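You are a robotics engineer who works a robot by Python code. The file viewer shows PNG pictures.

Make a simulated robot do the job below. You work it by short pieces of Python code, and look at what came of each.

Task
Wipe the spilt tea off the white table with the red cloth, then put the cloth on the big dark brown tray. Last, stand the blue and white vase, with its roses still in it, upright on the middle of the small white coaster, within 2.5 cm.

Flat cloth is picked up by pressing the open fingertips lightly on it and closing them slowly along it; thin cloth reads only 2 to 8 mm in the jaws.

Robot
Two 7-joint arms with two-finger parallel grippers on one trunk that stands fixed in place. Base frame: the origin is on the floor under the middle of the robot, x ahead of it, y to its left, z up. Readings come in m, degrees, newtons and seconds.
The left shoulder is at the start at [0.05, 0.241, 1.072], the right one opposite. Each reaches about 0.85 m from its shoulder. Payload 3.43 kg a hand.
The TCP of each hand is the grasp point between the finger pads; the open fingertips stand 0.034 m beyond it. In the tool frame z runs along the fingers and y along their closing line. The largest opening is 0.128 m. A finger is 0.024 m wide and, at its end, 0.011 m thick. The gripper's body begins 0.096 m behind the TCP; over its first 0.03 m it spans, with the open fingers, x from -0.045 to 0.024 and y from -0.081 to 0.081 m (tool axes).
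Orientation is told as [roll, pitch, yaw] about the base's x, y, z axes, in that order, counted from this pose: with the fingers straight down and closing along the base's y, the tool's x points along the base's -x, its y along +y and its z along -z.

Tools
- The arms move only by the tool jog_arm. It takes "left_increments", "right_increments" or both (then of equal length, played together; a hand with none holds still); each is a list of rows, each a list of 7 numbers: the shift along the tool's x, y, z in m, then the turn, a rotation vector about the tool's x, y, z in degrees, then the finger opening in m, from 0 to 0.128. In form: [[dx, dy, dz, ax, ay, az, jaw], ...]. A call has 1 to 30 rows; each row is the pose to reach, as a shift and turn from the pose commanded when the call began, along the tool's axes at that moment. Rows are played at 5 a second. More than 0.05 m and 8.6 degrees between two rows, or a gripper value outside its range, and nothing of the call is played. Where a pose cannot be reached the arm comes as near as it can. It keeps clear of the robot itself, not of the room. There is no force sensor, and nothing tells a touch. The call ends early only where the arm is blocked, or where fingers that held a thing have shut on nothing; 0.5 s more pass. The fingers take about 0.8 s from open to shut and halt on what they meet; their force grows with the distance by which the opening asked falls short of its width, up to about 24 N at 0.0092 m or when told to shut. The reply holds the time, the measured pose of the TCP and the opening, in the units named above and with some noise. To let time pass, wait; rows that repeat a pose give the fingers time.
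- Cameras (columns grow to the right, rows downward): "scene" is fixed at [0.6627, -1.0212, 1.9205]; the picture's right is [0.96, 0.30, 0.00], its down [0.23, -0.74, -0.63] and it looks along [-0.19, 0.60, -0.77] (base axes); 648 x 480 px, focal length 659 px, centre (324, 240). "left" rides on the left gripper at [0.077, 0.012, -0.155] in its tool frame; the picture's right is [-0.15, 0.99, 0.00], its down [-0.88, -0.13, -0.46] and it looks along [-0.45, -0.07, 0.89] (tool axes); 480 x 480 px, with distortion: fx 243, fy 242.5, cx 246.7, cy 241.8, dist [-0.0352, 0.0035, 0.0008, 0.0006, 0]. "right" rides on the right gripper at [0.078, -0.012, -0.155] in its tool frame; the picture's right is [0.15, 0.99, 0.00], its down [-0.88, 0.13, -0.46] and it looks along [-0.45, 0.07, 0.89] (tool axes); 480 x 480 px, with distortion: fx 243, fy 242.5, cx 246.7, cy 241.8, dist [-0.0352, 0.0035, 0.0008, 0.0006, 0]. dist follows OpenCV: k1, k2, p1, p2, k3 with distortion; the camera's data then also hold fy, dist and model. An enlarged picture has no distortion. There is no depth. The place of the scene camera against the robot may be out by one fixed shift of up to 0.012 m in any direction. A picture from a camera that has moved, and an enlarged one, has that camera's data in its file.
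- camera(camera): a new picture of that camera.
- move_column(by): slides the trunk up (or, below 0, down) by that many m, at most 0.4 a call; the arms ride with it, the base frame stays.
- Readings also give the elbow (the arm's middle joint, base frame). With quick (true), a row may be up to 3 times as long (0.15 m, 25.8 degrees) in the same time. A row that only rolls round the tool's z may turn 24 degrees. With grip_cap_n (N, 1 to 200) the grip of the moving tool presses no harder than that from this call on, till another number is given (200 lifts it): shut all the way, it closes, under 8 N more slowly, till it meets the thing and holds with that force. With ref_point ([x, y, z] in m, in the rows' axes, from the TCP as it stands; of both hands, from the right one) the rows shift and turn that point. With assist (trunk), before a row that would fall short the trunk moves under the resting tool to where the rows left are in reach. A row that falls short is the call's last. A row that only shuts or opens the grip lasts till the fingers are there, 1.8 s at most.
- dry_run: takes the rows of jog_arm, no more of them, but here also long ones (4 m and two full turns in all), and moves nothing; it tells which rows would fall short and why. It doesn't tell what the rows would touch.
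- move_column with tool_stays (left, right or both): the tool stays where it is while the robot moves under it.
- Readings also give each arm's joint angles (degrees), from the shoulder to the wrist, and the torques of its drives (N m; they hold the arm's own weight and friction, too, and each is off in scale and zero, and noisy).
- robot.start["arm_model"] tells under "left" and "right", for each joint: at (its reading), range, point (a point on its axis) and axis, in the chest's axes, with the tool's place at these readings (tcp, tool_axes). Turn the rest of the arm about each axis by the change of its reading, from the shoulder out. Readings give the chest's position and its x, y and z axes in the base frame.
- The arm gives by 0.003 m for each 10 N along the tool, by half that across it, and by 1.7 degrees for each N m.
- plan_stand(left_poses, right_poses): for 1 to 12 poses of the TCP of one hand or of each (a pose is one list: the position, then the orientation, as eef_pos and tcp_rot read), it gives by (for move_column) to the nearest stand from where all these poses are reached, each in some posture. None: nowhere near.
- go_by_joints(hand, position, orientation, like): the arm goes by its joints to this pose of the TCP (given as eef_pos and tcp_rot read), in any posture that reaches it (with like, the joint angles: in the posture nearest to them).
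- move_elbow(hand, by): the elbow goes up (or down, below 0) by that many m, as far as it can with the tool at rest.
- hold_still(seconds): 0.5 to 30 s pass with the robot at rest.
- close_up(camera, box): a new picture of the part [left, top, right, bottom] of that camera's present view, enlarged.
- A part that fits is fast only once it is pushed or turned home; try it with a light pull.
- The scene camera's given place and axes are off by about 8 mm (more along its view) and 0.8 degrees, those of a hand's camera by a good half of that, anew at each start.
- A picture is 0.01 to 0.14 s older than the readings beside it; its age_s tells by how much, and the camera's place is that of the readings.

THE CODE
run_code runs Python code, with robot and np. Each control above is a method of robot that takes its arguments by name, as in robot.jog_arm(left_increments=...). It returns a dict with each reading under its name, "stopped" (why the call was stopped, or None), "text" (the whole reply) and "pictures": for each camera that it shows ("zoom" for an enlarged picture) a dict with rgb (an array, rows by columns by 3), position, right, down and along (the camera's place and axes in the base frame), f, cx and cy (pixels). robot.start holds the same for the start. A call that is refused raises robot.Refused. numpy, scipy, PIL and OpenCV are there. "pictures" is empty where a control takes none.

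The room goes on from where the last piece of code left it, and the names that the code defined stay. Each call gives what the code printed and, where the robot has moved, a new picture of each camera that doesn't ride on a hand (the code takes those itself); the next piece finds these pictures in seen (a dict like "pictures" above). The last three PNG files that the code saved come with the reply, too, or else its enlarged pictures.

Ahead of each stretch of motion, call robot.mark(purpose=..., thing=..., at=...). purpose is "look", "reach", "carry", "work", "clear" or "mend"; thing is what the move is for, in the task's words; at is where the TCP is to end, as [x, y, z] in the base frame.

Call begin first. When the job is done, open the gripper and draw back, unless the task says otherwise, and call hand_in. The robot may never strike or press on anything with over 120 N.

Request:
begin()

```text
The code runs in /workdir/runs/start0.
time_s: 0.0
left_eef_pos: [0.4327, 0.0839, 1.0072]
left_tcp_rot: [0.0, 0.0, 0.0]
left_width: 0.128
left_joint angles: [96.6, 22.0, -66.7, 93.5, 98.4, -115.2, 74.7]
left_joint torques: [12.59, -0.36, 5.43, -0.9, 0.02, 0.14, -0.14]
left_elbow: [0.3444, 0.3409, 1.1119]
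right_eef_pos: [0.4002, -0.3117, 1.0567]
right_tcp_rot: [-0.1, 0.0, -0.1]
right_width: 0.1281
right_joint angles: [119.0, 58.8, -85.7, 100.5, -68.3, 115.2, -132.8]
right_joint torques: [10.12, -2.23, 5.17, -1.08, 0.07, 0.1, 0.18]
right_elbow: [0.2035, -0.4953, 1.1593]
trunk travel left (down, up): [-0.243, 0.158]
chest position: [0.0001, 0.0002, 1.0706]
chest axes: [[1.0, -0.0004, 0.0], [0.0004, 1.0, 0.0], [0.0, 0.0, 1.0]]
at 0 s; pictures: scene
```

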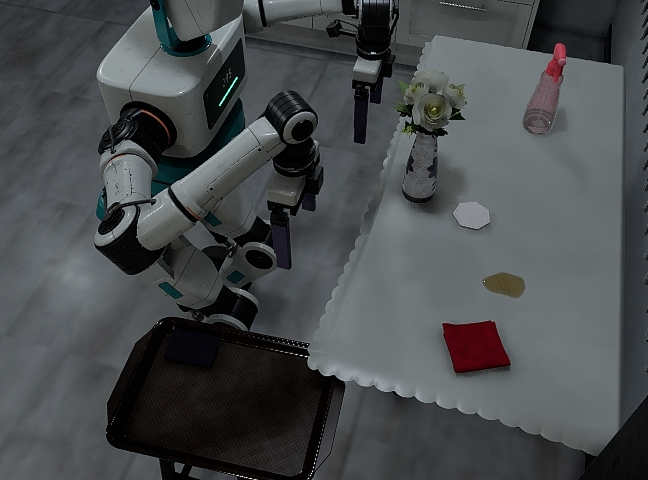

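```python
from PIL import Image
import cv2
print(robot.start.keys())
print(robot.start['arm_model'])
p=robot.start['pictures']['scene']
print({k:v for k,v in p.items() if k!='rgb'})
def save(p,n,gain=1.0,s=1):
    im=p['rgb'] if isinstance(p,dict) else p
    if gain!=1: im=(255*(im/255.)**(1/gain)).astype(np.uint8)
    I=Image.fromarray(im)
    if s!=1: I=I.resize((int(I.width*s),int(I.height*s)),Image.LANCZOS)
    I.save(n)
save(p,'scene.png',1.4,2)
L0=robot.camera(camera='left')['pictures']['left']; R0=robot.camera(camera='right')['pictures']['right']
save(L0,'l.png',1.2,2); save(R0,'r.png',1.2,2)
for q in (L0,R0): print({k:v for k,v in q.items() if k!='rgb'})
```

```text
dict_keys(['stopped', 'text', 'time_s', 'left_eef_pos', 'left_tcp_rot', 'left_width', 'left_joint angles', 'left_joint torques', 'left_elbow', 'right_eef_pos', 'right_tcp_rot', 'right_width', 'right_joint angles', 'right_joint torques', 'right_elbow', 'trunk travel left (down, up)', 'chest position', 'chest axes', 'pictures', 'arm_model'])
{'left': {'at': [96.56, 21.98, -66.67, 93.46, 98.43, -115.17, 74.66], 'range': [[-66.0, 170.0], [-23.0, 147.0], [-147.0, 147.0], [2.0, 144.0], [-164.0, 164.0], [-115.0, 115.0], [-172.0, 172.0]], 'point': [[0.05, 0.1768, 0.0], [0.05, 0.2412, 0.0], [0.1357, 0.276, 0.0098], [0.3415, 0.3401, 0.0415], [0.3833, 0.2628, 0.085], [0.4323, 0.0848, 0.1718], [0.4322, 0.0848, 0.1168]], 'axis': [[0.0, -1.0, 0.0], [-0.1142, 0.0, 0.9935], [-0.9213, -0.3742, -0.1059], [0.2521, -0.3672, -0.8953], [-0.24, 0.8726, -0.4255], [-0.9643, -0.2648, 0.0009], [0.0008, 0.0005, 1.0]], 'slides': [False, False, False, False, False, False, False], 'tcp': [0.4321, 0.0847, -0.0642], 'tool_axes': [[-1.0, -0.0003, 0.0008], [-0.0003, 1.0, -0.0005], [-0.0008, -0.0005, -1.0]]}, 'right': {'at': [118.98, 58.8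, -85.69, 100.48, -68.33, 115.16, -132.77], 'range': [[-66.0, 170.0], [-23.0, 147.0], [-147.0, 147.0], [2.0, 144.0], [-164.0, 164.0], [-115.0, 115.0], [-172.0, 172.0]], 'point': [[0.05, -0.1767, 0.0], [0.05, -0.2411, 0.0], [0.0921, -0.3207, 0.0233], [0.2047, -0.496, 0.0874], [0.2752, -0.4472, 0.1349], [0.4008, -0.3118, 0.2217], [0.4008, -0.3118, 0.1667]], 'axis': [[0.0, -1.0, 0.0], [0.4846, 0.0, -0.8748], [0.4532, -0.8553, 0.251], [-0.5395, -0.039, 0.8411], [0.6154, 0.6636, 0.4254], [-0.7333, 0.6799, 0.0003], [0.0, 0.0004, -1.0]], 'slides': [False, False, False, False, False, False, False], 'tcp': [0.4008, -0.3118, -0.0143], 'tool_axes': [[-1.0, 0.0011, 0.0], [0.0011, 1.0, 0.0004], [0.0, 0.0004, -1.0]]}}
{'position': array([ 0.6627, -1.0212,  1.9205]), 'right': array([0.9552, 0.296 , 0.    ]), 'down': array([ 0.2292, -0.7397, -0.6327]), 'along': array([-0.1873,  0.6044, -0.7744]), 'f': 659.4, 'cx': 324.0, 'cy': 240.0, 'age_s': 0.024}
{'position': array([0.3549, 0.0975, 1.1636]), 'right': array([ 0.147 ,  0.9891, -0.0013]), 'down': array([ 0.8813, -0.1304,  0.4542]), 'along': array([ 0.4491, -0.0679, -0.8909]), 'f': 243.0, 'cx': 246.7, 'cy': 241.8, 'fy': 242.5, 'dist': array([-0.0352,  0.0035,  0.0008,  0.0006,  0.    ]), 'model': 'radial', 'age_s': 0.044}
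{'position': array([ 0.3225, -0.3243,  1.2144]), 'right': array([-1.445e-01,  9.896e-01,  1.000e-04]), 'down': array([0.8809, 0.1285, 0.4555]), 'along': array([ 0.4507,  0.0659, -0.8902]), 'f': 243.0, 'cx': 246.7, 'cy': 241.8, 'fy': 242.5, 'dist': array([-0.0352,  0.0035,  0.0008,  0.0006,  0.    ]), 'model': 'radial', 'age_s': 0.035}
at 0 s; pictures: scene.png, l.png, r.png
```

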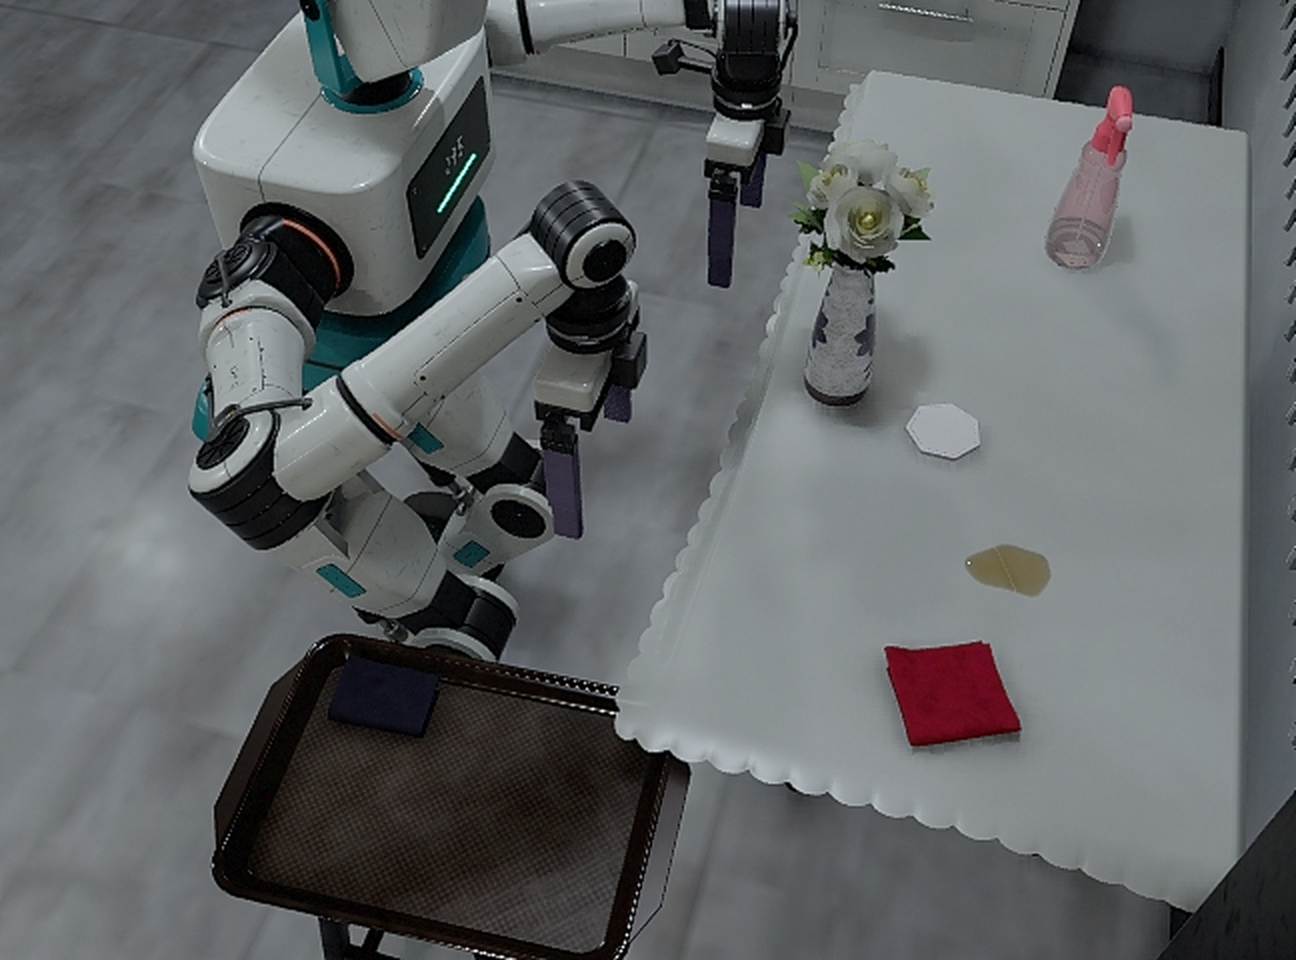

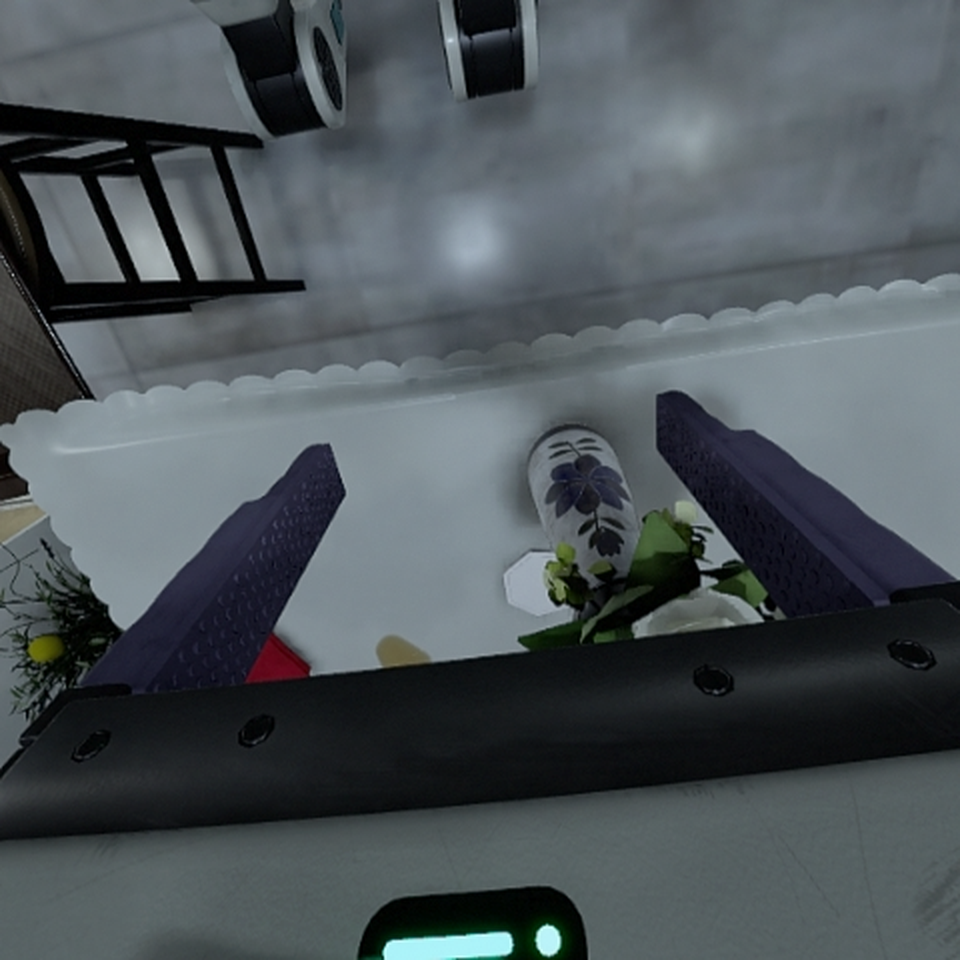

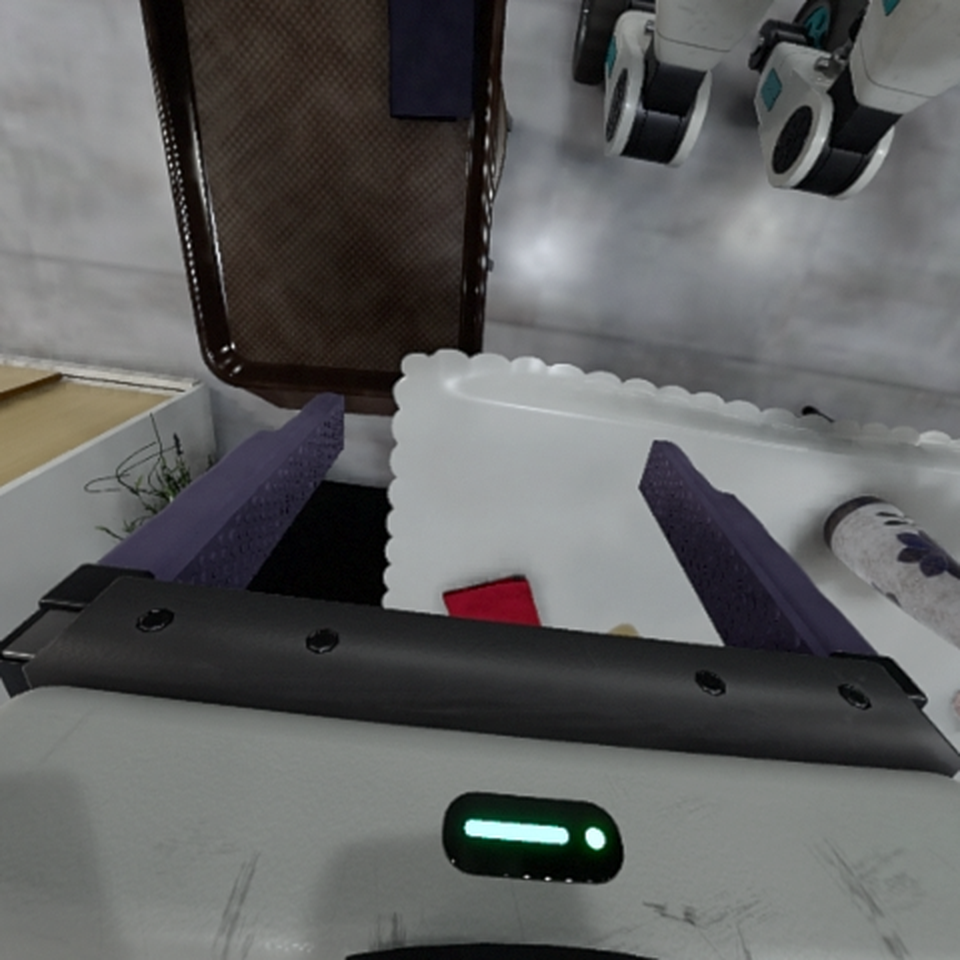

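```python
S0=p
def zoom(cam,box):
    r=robot.close_up(camera=cam,box=box); return r['pictures']['zoom']
Z1=zoom('scene',[420,260,540,380]); Z2=zoom('scene',[370,55,520,240]); Z3=zoom('scene',[95,290,365,480])
for z in (Z1,Z2,Z3): print(z['rgb'].shape,{k:v for k,v in z.items() if k!='rgb'})
save(Z1,'a.png',1.3,2);save(Z2,'b.png',1.3,2);save(Z3,'c.png',1.8,2)
```

```text
(480, 648, 3) {'position': array([ 0.6627, -1.0212,  1.9205]), 'right': array([0.9552, 0.296 , 0.    ]), 'down': array([ 0.2292, -0.7397, -0.6327]), 'along': array([-0.1873,  0.6044, -0.7744]), 'f': 2637.6, 'cx': -300.0, 'cy': -80.0, 'age_s': 0.024}
(480, 648, 3) {'position': array([ 0.6627, -1.0212,  1.9205]), 'right': array([0.9552, 0.296 , 0.    ]), 'down': array([ 0.2292, -0.7397, -0.6327]), 'along': array([-0.1873,  0.6044, -0.7744]), 'f': 1710.9, 'cx': 10.1, 'cy': 480.0, 'age_s': 0.024}
(480, 648, 3) {'position': array([ 0.6627, -1.0212,  1.9205]), 'right': array([0.9552, 0.296 , 0.    ]), 'down': array([ 0.2292, -0.7397, -0.6327]), 'along': array([-0.1873,  0.6044, -0.7744]), 'f': 1582.5, 'cx': 549.6, 'cy': -96.0, 'age_s': 0.024}
at 0 s; pictures: a.png, b.png, c.png
```

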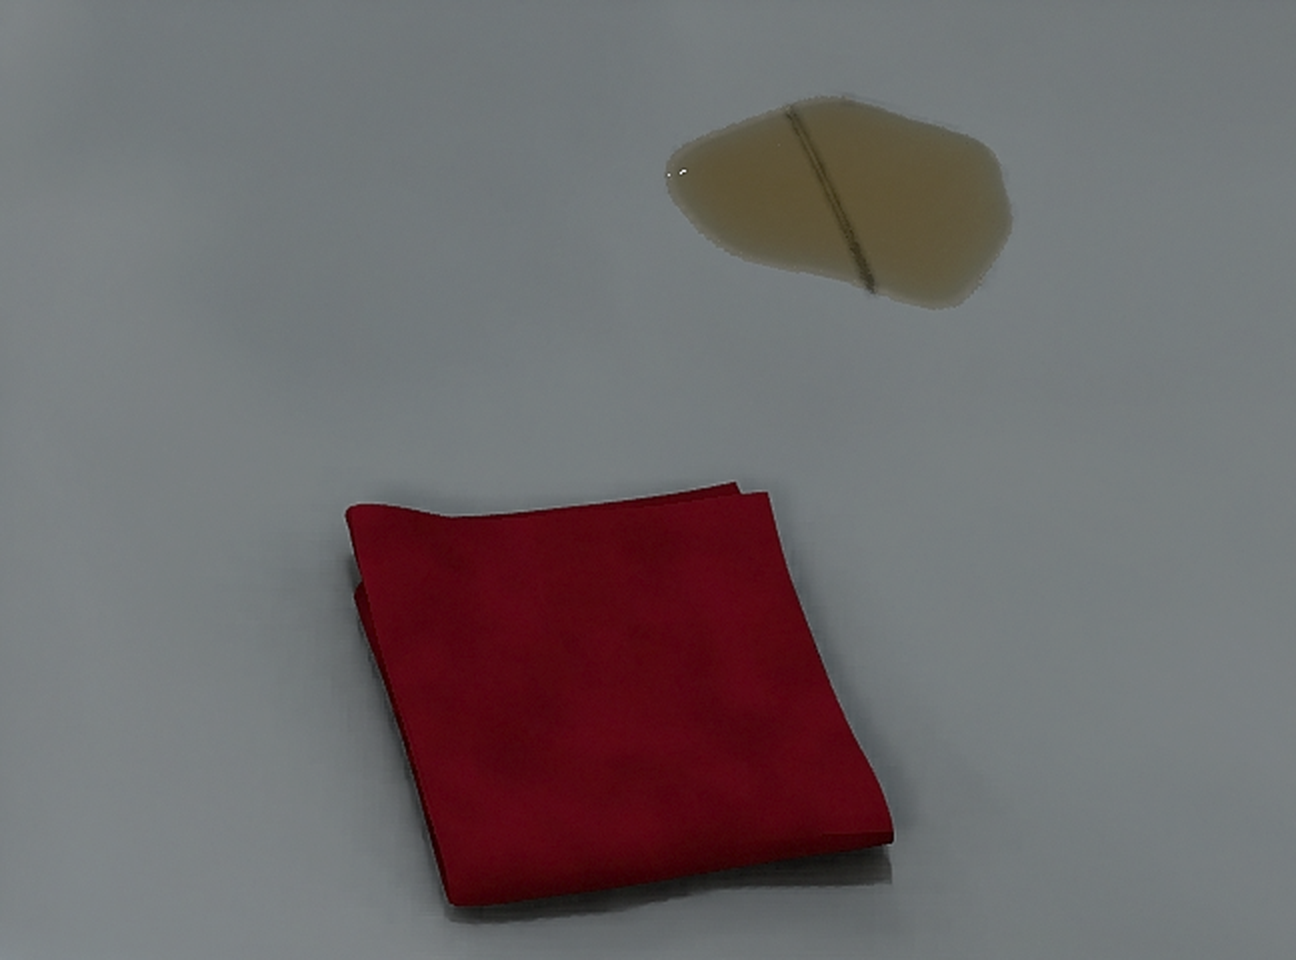

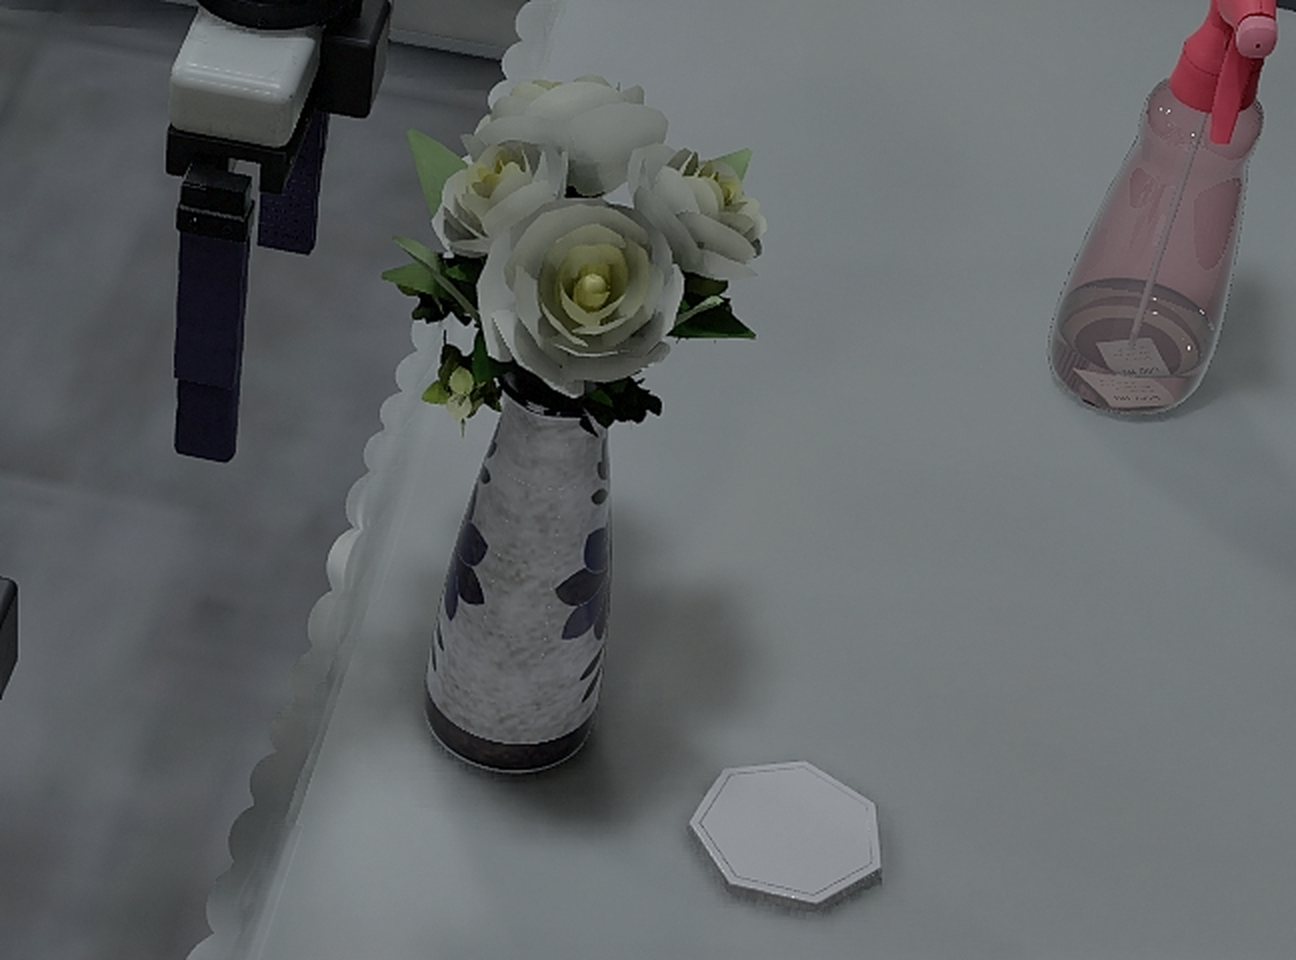

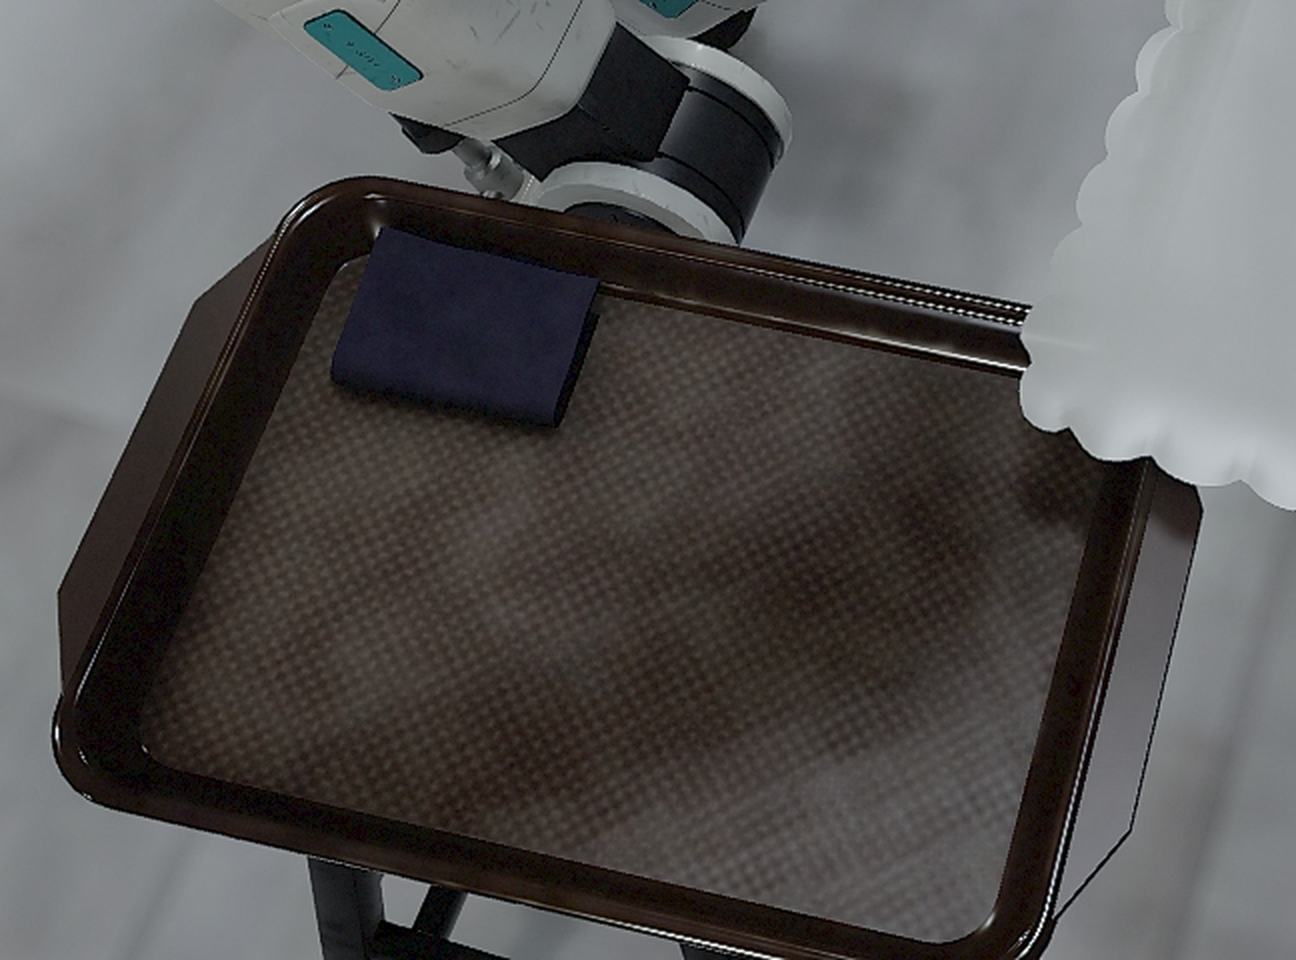

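```python
ZL1=zoom('left',[230,200,350,320]); ZL2=zoom('left',[110,270,230,390]); ZR1=zoom('right',[210,240,330,360])
for z in (ZL1,ZL2,ZR1): print(z['rgb'].shape,{k:v for k,v in z.items() if k!='rgb'})
save(ZL1,'a.png',1.3,2);save(ZL2,'b.png',1.3,2);save(ZR1,'c.png',1.3,2)
```

```text
(480, 480, 3) {'position': array([0.3549, 0.0975, 1.1636]), 'right': array([ 0.147 ,  0.9891, -0.0013]), 'down': array([ 0.8813, -0.1304,  0.4542]), 'along': array([ 0.4491, -0.0679, -0.8909]), 'f': 962.1, 'cx': 67.0, 'cy': 167.0, 'age_s': 0.044}
(480, 480, 3) {'position': array([0.3549, 0.0975, 1.1636]), 'right': array([ 0.147 ,  0.9891, -0.0013]), 'down': array([ 0.8813, -0.1304,  0.4542]), 'along': array([ 0.4491, -0.0679, -0.8909]), 'f': 942.8, 'cx': 544.1, 'cy': -109.6, 'age_s': 0.044}
(480, 480, 3) {'position': array([ 0.3225, -0.3243,  1.2144]), 'right': array([-1.445e-01,  9.896e-01,  1.000e-04]), 'down': array([0.8809, 0.1285, 0.4555]), 'along': array([ 0.4507,  0.0659, -0.8902]), 'f': 959.3, 'cx': 146.9, 'cy': 7.3, 'age_s': 0.035}
at 0 s; pictures: a.png, b.png, c.png
```

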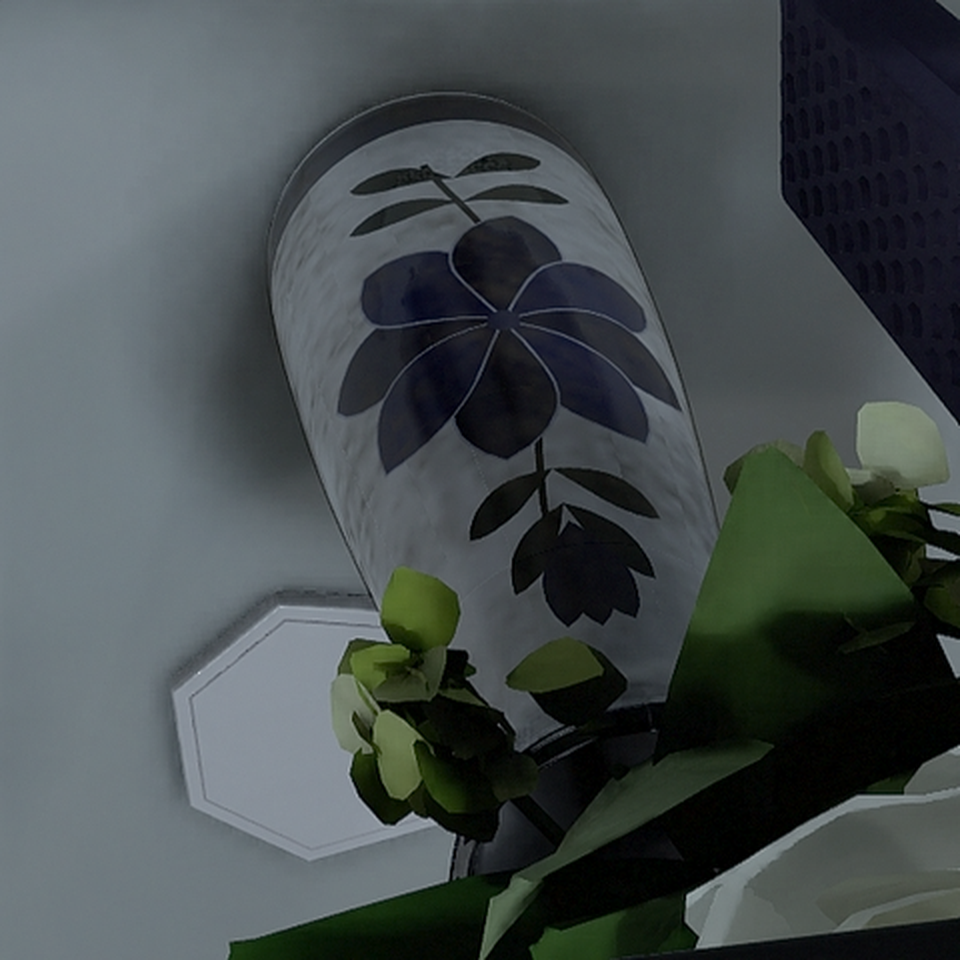

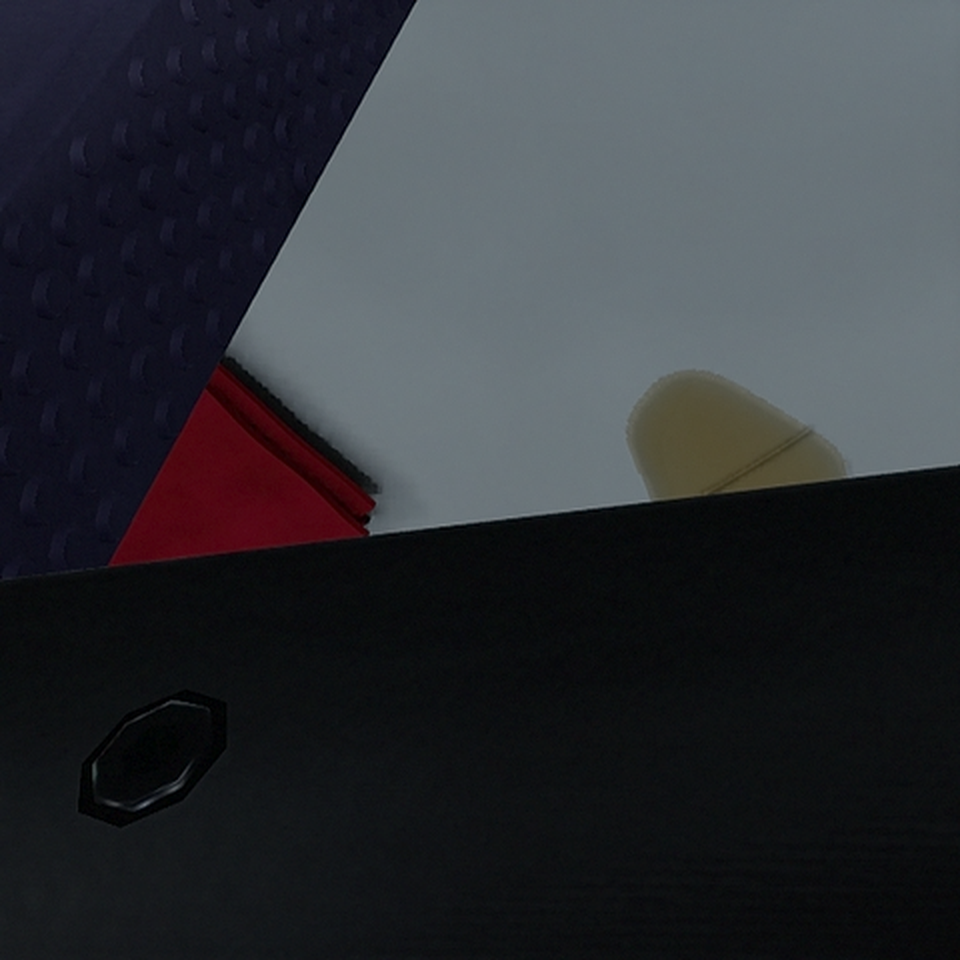

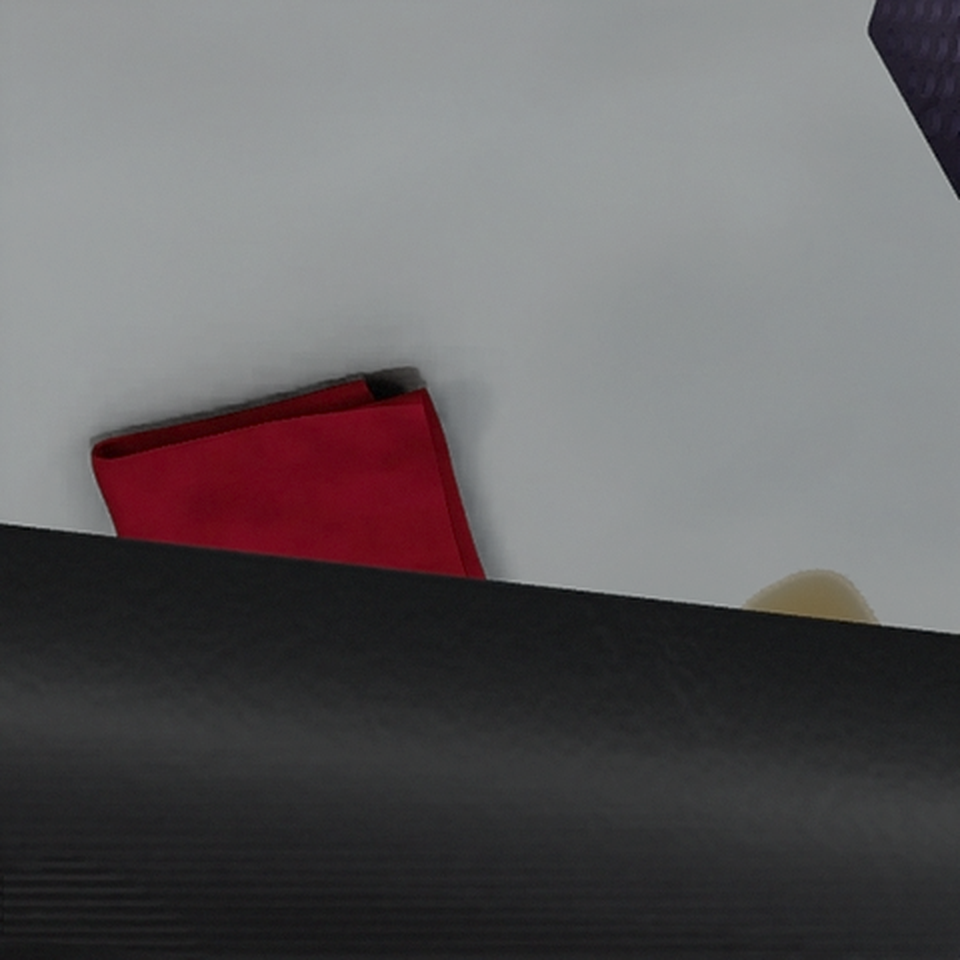

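```python
from scipy.spatial.transform import Rotation as Rot
np.set_printoptions(precision=4,suppress=True)
def ray(p,u,v,s=2):
    u=u/s; v=v/s
    if 'dist' in p and p['dist'] is not None:
        K=np.array([[p['f'],0,p['cx']],[0,p.get('fy',p['f']),p['cy']],[0,0,1]])
        x,y=cv2.undistortPoints(np.array([[[u,v]]],float),K,np.array(p['dist'],float))[0,0]
    else:
        x=(u-p['cx'])/p['f']; y=(v-p['cy'])/p['f']
    d=x*np.array(p['right'])+y*np.array(p['down'])+np.array(p['along'])
    return np.array(p['position'],float),d/np.linalg.norm(d)
def tri(*rs):
    A=np.zeros((3,3));b=np.zeros(3)
    for o,d in rs:
        M=np.eye(3)-np.outer(d,d);A+=M;b+=M@o
    x=np.linalg.solve(A,b)
    return x,np.array([np.linalg.norm(np.cross(x-o,d)) for o,d in rs])
def onz(r,z):
    o,d=r; return o+d*(z-o[2])/d[2]
def proj(p,X,s=2):
    X=np.atleast_2d(X)-np.array(p['position'])
    c=np.stack([X@p['right'],X@p['down'],X@p['along']],1)
    x=c[:,0]/c[:,2];y=c[:,1]/c[:,2]
    if 'dist' in p:
        k1,k2,p1,p2,k3=p['dist'];r2=x*x+y*y;k=1+k1*r2+k2*r2**2
        x,y=x*k+2*p1*x*y+p2*(r2+2*x*x),y*k+p1*(r2+2*y*y)+2*p2*x*y
    return np.stack([x*p['f']+p['cx'],y*p.get('fy',p['f'])+p['cy']],1)*s
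print('cloth corner near-left',tri(ray(Z1,350,508),ray(ZR1,424,393)))
print('cloth corner near-right',tri(ray(Z1,452,900),ray(ZR1,95,452)))
print('spill line end',tri(ray(Z1,788,107),ray(ZL2,812,428)))
print('spill tip',tri(ray(Z1,666,172),ray(ZL2,690,371),ray(ZR1,824,570)))
for a,b in [((690,825),(279,604)),((729,884),(173,692)),((817,902),(190,805)),((881,869),(309,860))]:
    print('coaster',tri(ray(Z2,*a),ray(ZL1,*b)))
print('blue cloth',tri(ray(Z3,558,424),ray(R0,391,117)), tri(ray(Z3,598,280),ray(R0,470,118)))
print('tray corner',tri(ray(Z3,990,925),ray(R0,233,352)))
print('tbl corner',tri(ray(Z3,1030,420),ray(R0,404,358),ray(L0,0,428)))
```

```text
cloth corner near-left (array([ 0.6843, -0.2345,  0.7374]), array([0.0055, 0.0055]))
cloth corner near-right (array([ 0.7313, -0.3332,  0.7258]), array([0.006, 0.006]))
spill line end (array([ 0.7805, -0.0587,  0.726 ]), array([0.0078, 0.0078]))
spill tip (array([ 0.7501, -0.088 ,  0.7271]), array([0.0101, 0.0073, 0.0053]))
coaster (array([0.6535, 0.087 , 0.7283]), array([0.0083, 0.0083]))
coaster (array([0.6771, 0.0547, 0.7303]), array([0.0083, 0.0083]))
coaster (array([0.7167, 0.0543, 0.7319]), array([0.0079, 0.0079]))
coaster (array([0.742 , 0.085 , 0.7309]), array([0.0087, 0.0087]))
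blue cloth (array([ 0.2292, -0.4382,  0.6443]), array([0.0016, 0.0016])) (array([ 0.218 , -0.363 ,  0.6429]), array([0.0029, 0.0029]))
tray corner (array([ 0.483 , -0.601 ,  0.6572]), array([0.0036, 0.0036]))
tbl corner (array([ 0.4431, -0.4066,  0.7223]), array([0.006 , 0.0089, 0.0053]))
at 0 s; pictures: none, as the robot has not moved
```

```python
ZF1=zoom('scene',[255,190,335,275]); ZF2=zoom('scene',[330,70,410,150])
def tool(pos,rpy):
    return np.array(pos,float), Rot.from_euler('xyz',rpy,degrees=True).as_matrix()@np.diag([-1,1,-1.])
def tips(pos,rpy,w):
    t,R=tool(pos,rpy)
    return np.array([t+R@np.array([x,sy*(w/2+th),0.034]) for sy in (-1,1) for x in (-.012,.012) for th in (0,.011)])
def draw(p,pts,n,gain=1.5,s=2,col=(255,255,0)):
    im=(255*(p['rgb']/255.)**(1/gain)).astype(np.uint8)
    im=cv2.resize(im,None,fx=s,fy=s,interpolation=cv2.INTER_CUBIC)
    for u,v in proj(p,pts,s): cv2.circle(im,(int(round(u-.5)),int(round(v-.5))),2,col,-1)
    Image.fromarray(im).save(n); return im
st=robot.start
tR=tips(st['right_eef_pos'],st['right_tcp_rot'],.128); tL=tips(st['left_eef_pos'],st['left_tcp_rot'],.128)
draw(ZF1,tR,'a.png',1.8);draw(ZF2,tL,'b.png',1.8)
print(proj(ZF1,tR),proj(ZF2,tL))
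ZRa=zoom('right',[125,170,205,250]);ZRb=zoom('right',[295,190,375,270]);ZLa=zoom('left',[125,190,205,270]);ZLb=zoom('left',[295,170,375,250])
ims=[draw(z,t,'c.png',1.8,s=1.5) for z,t in((ZRa,tR),(ZRb,tR),(ZLa,tL),(ZLb,tL))]
Image.fromarray(np.vstack([np.hstack(ims[:2]),np.hstack(ims[2:])])).save('c.png')
for z,t in((ZRa,tR[:4]),(ZRb,tR[4:]),(ZLa,tL[:4]),(ZLb,tL[4:])): print(proj(z,t,1.5))
```

```text
[[657.6366 782.5854]
 [634.0905 837.6013]
 [508.7913 745.4781]
 [484.4623 800.0551]
 [912.567  186.9364]
 [932.9594 139.2893]
 [772.2723 154.4149]
 [793.3545 107.1217]] [[659.3424 795.7978]
 [643.5811 835.9636]
 [528.7236 768.8592]
 [512.3932 808.7684]
 [832.343  354.9266]
 [846.3707 319.1788]
 [708.0031 330.725 ]
 [722.5425 295.1927]]
[[428.1984 490.6679]
 [312.9452 475.3638]
 [430.1534 251.7701]
 [308.5479 234.7063]]
[[196.007  482.0425]
 [301.728  496.0809]
 [265.595  261.556 ]
 [376.6068 277.1332]]
[[457.0325 494.1096]
 [350.9554 508.2867]
 [386.6229 273.2419]
 [275.23   288.9676]]
[[230.7668 500.8642]
 [346.5278 485.3928]
 [228.3061 261.2116]
 [350.4559 243.9673]]
at 0 s; pictures: a.png, b.png, c.png
```

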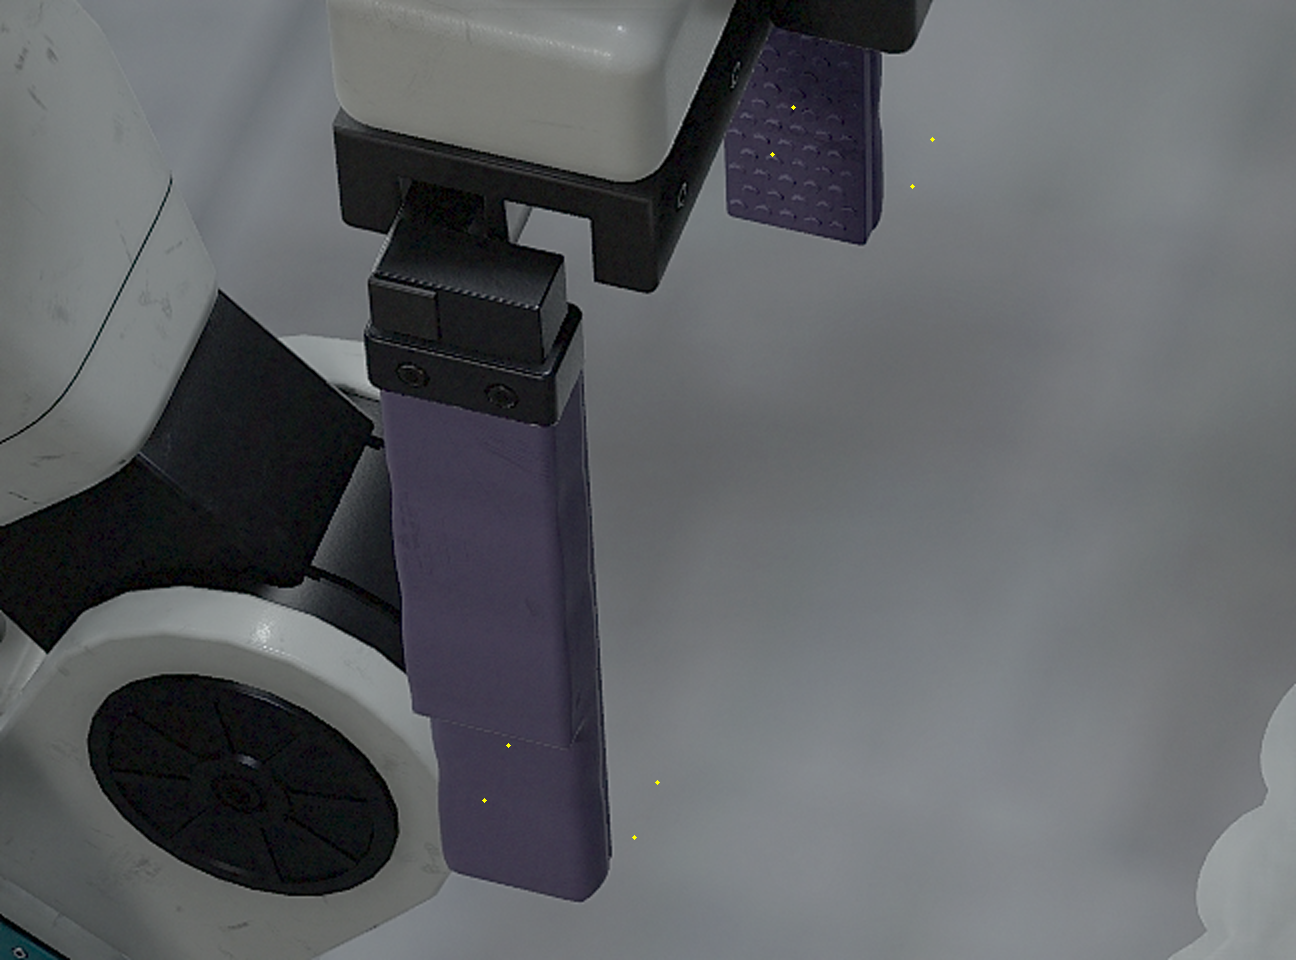

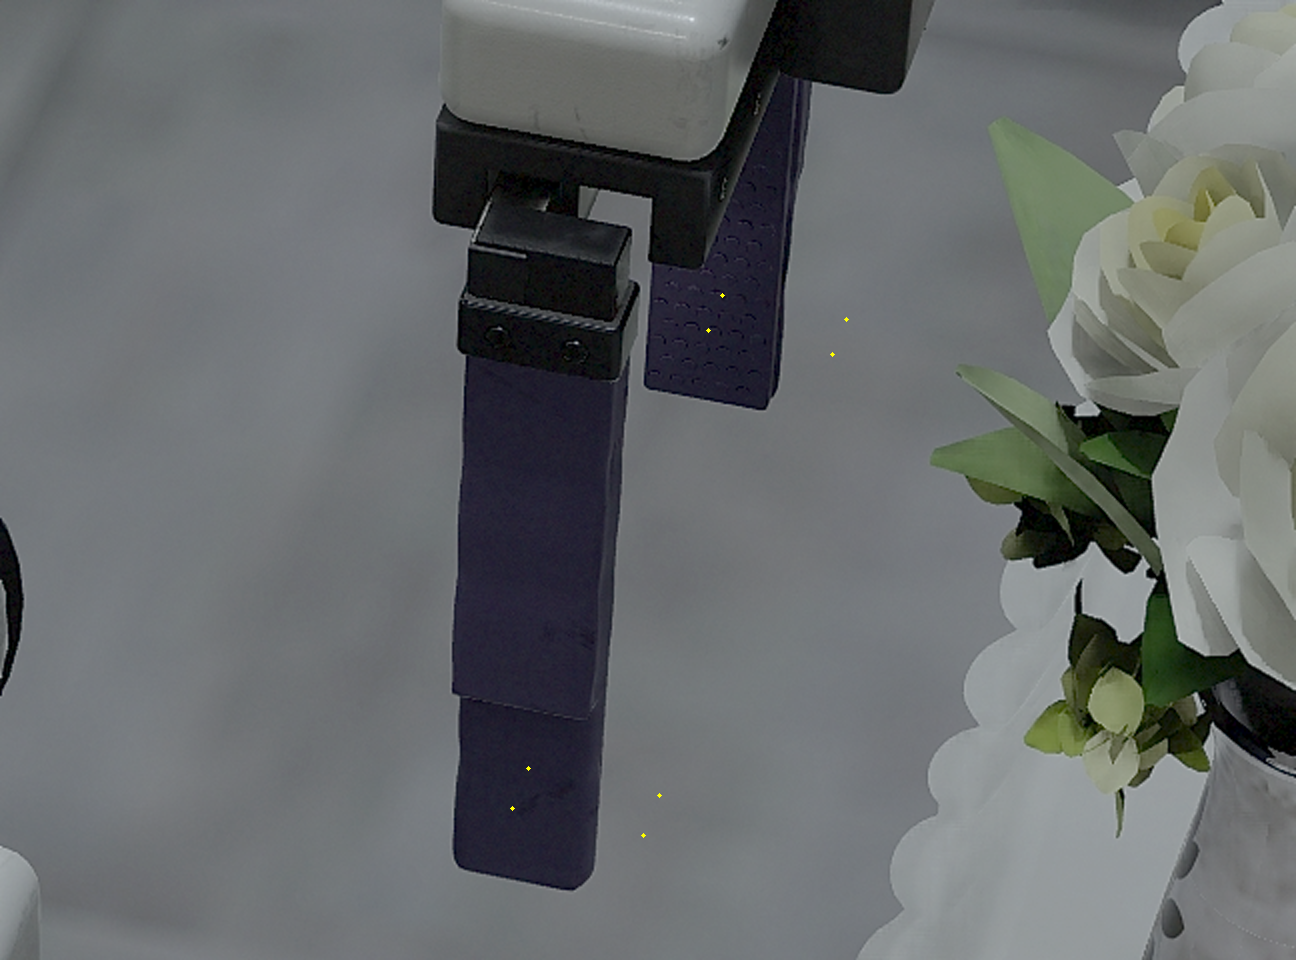

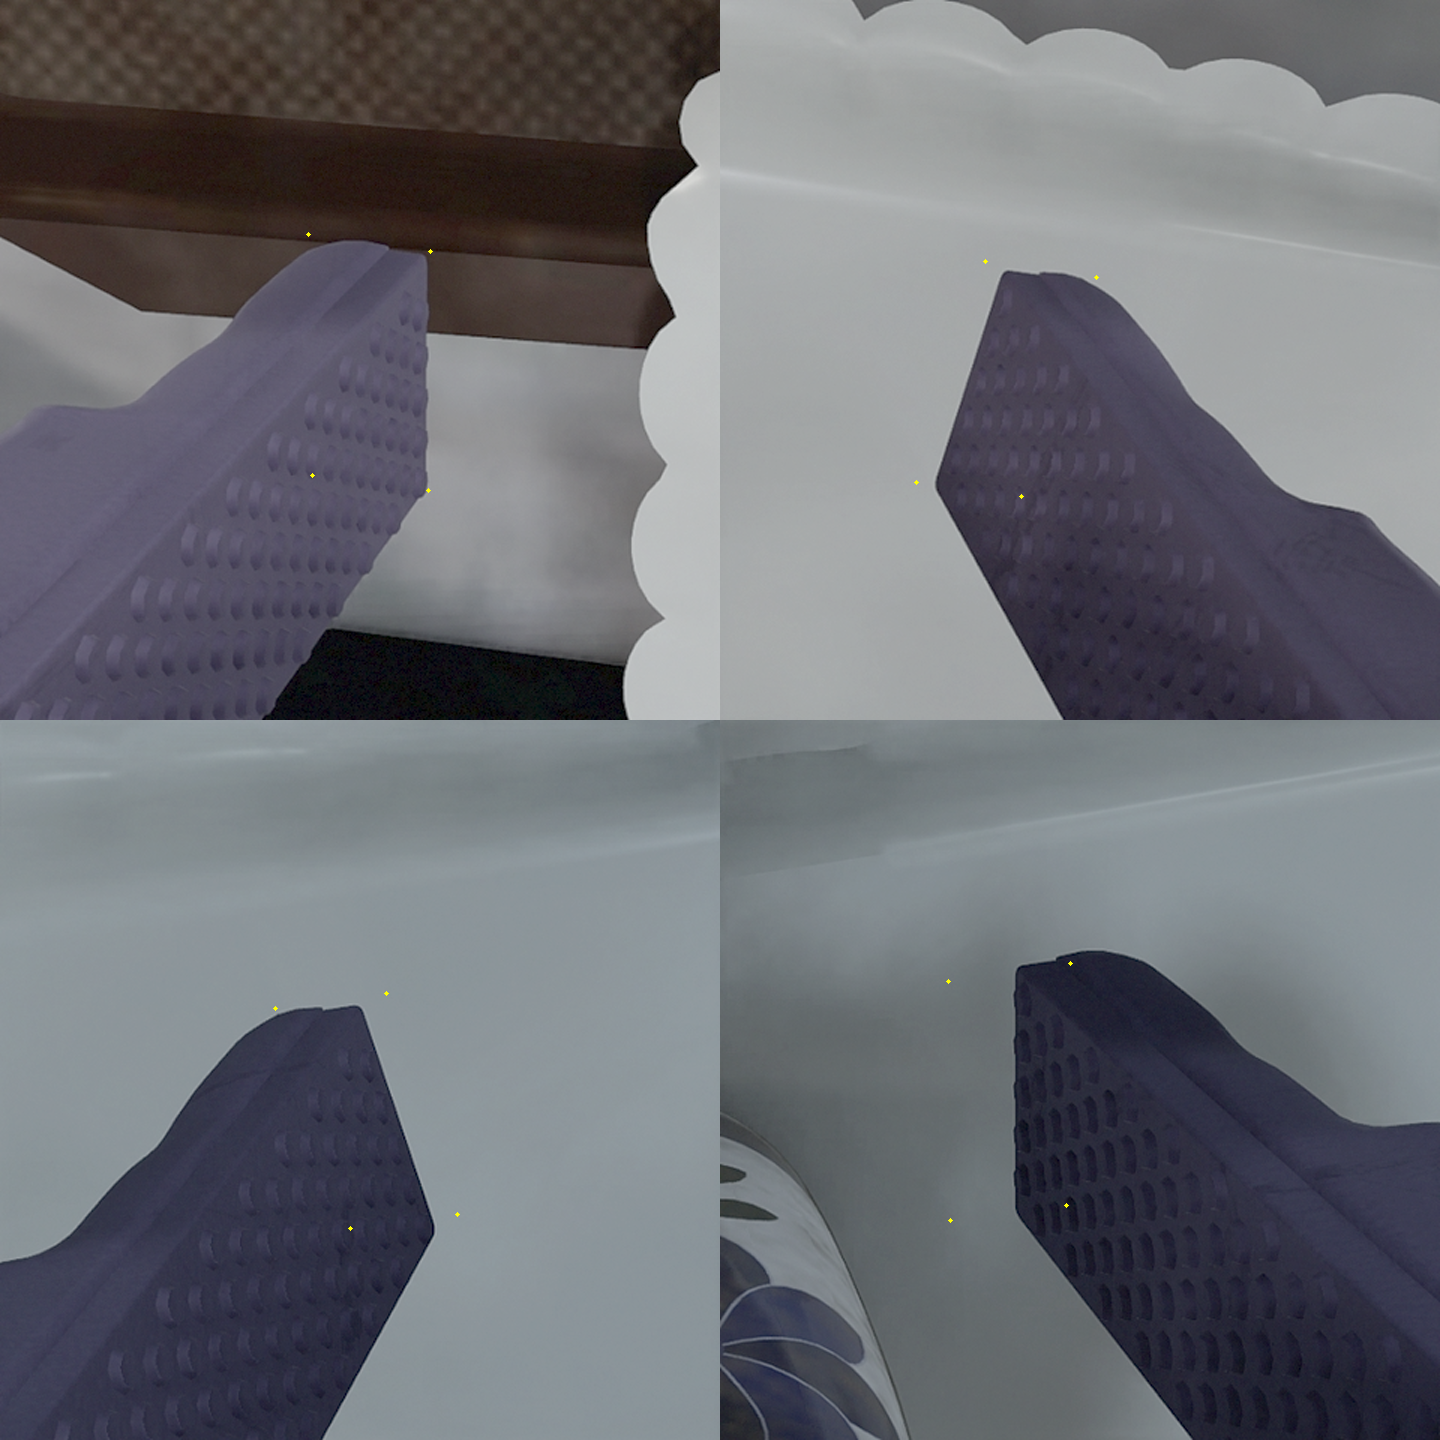

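```python
ZE=zoom('scene',[295,270,415,400]); ZRE=zoom('right',[180,150,320,290]); ZLE=zoom('left',[0,150,140,290])
save(ZE,'a.png',1.3,2);save(ZRE,'b.png',1.2,2);save(ZLE,'c.png',1.3,2)
```

```text
at 0 s; pictures: a.png, b.png, c.png
```

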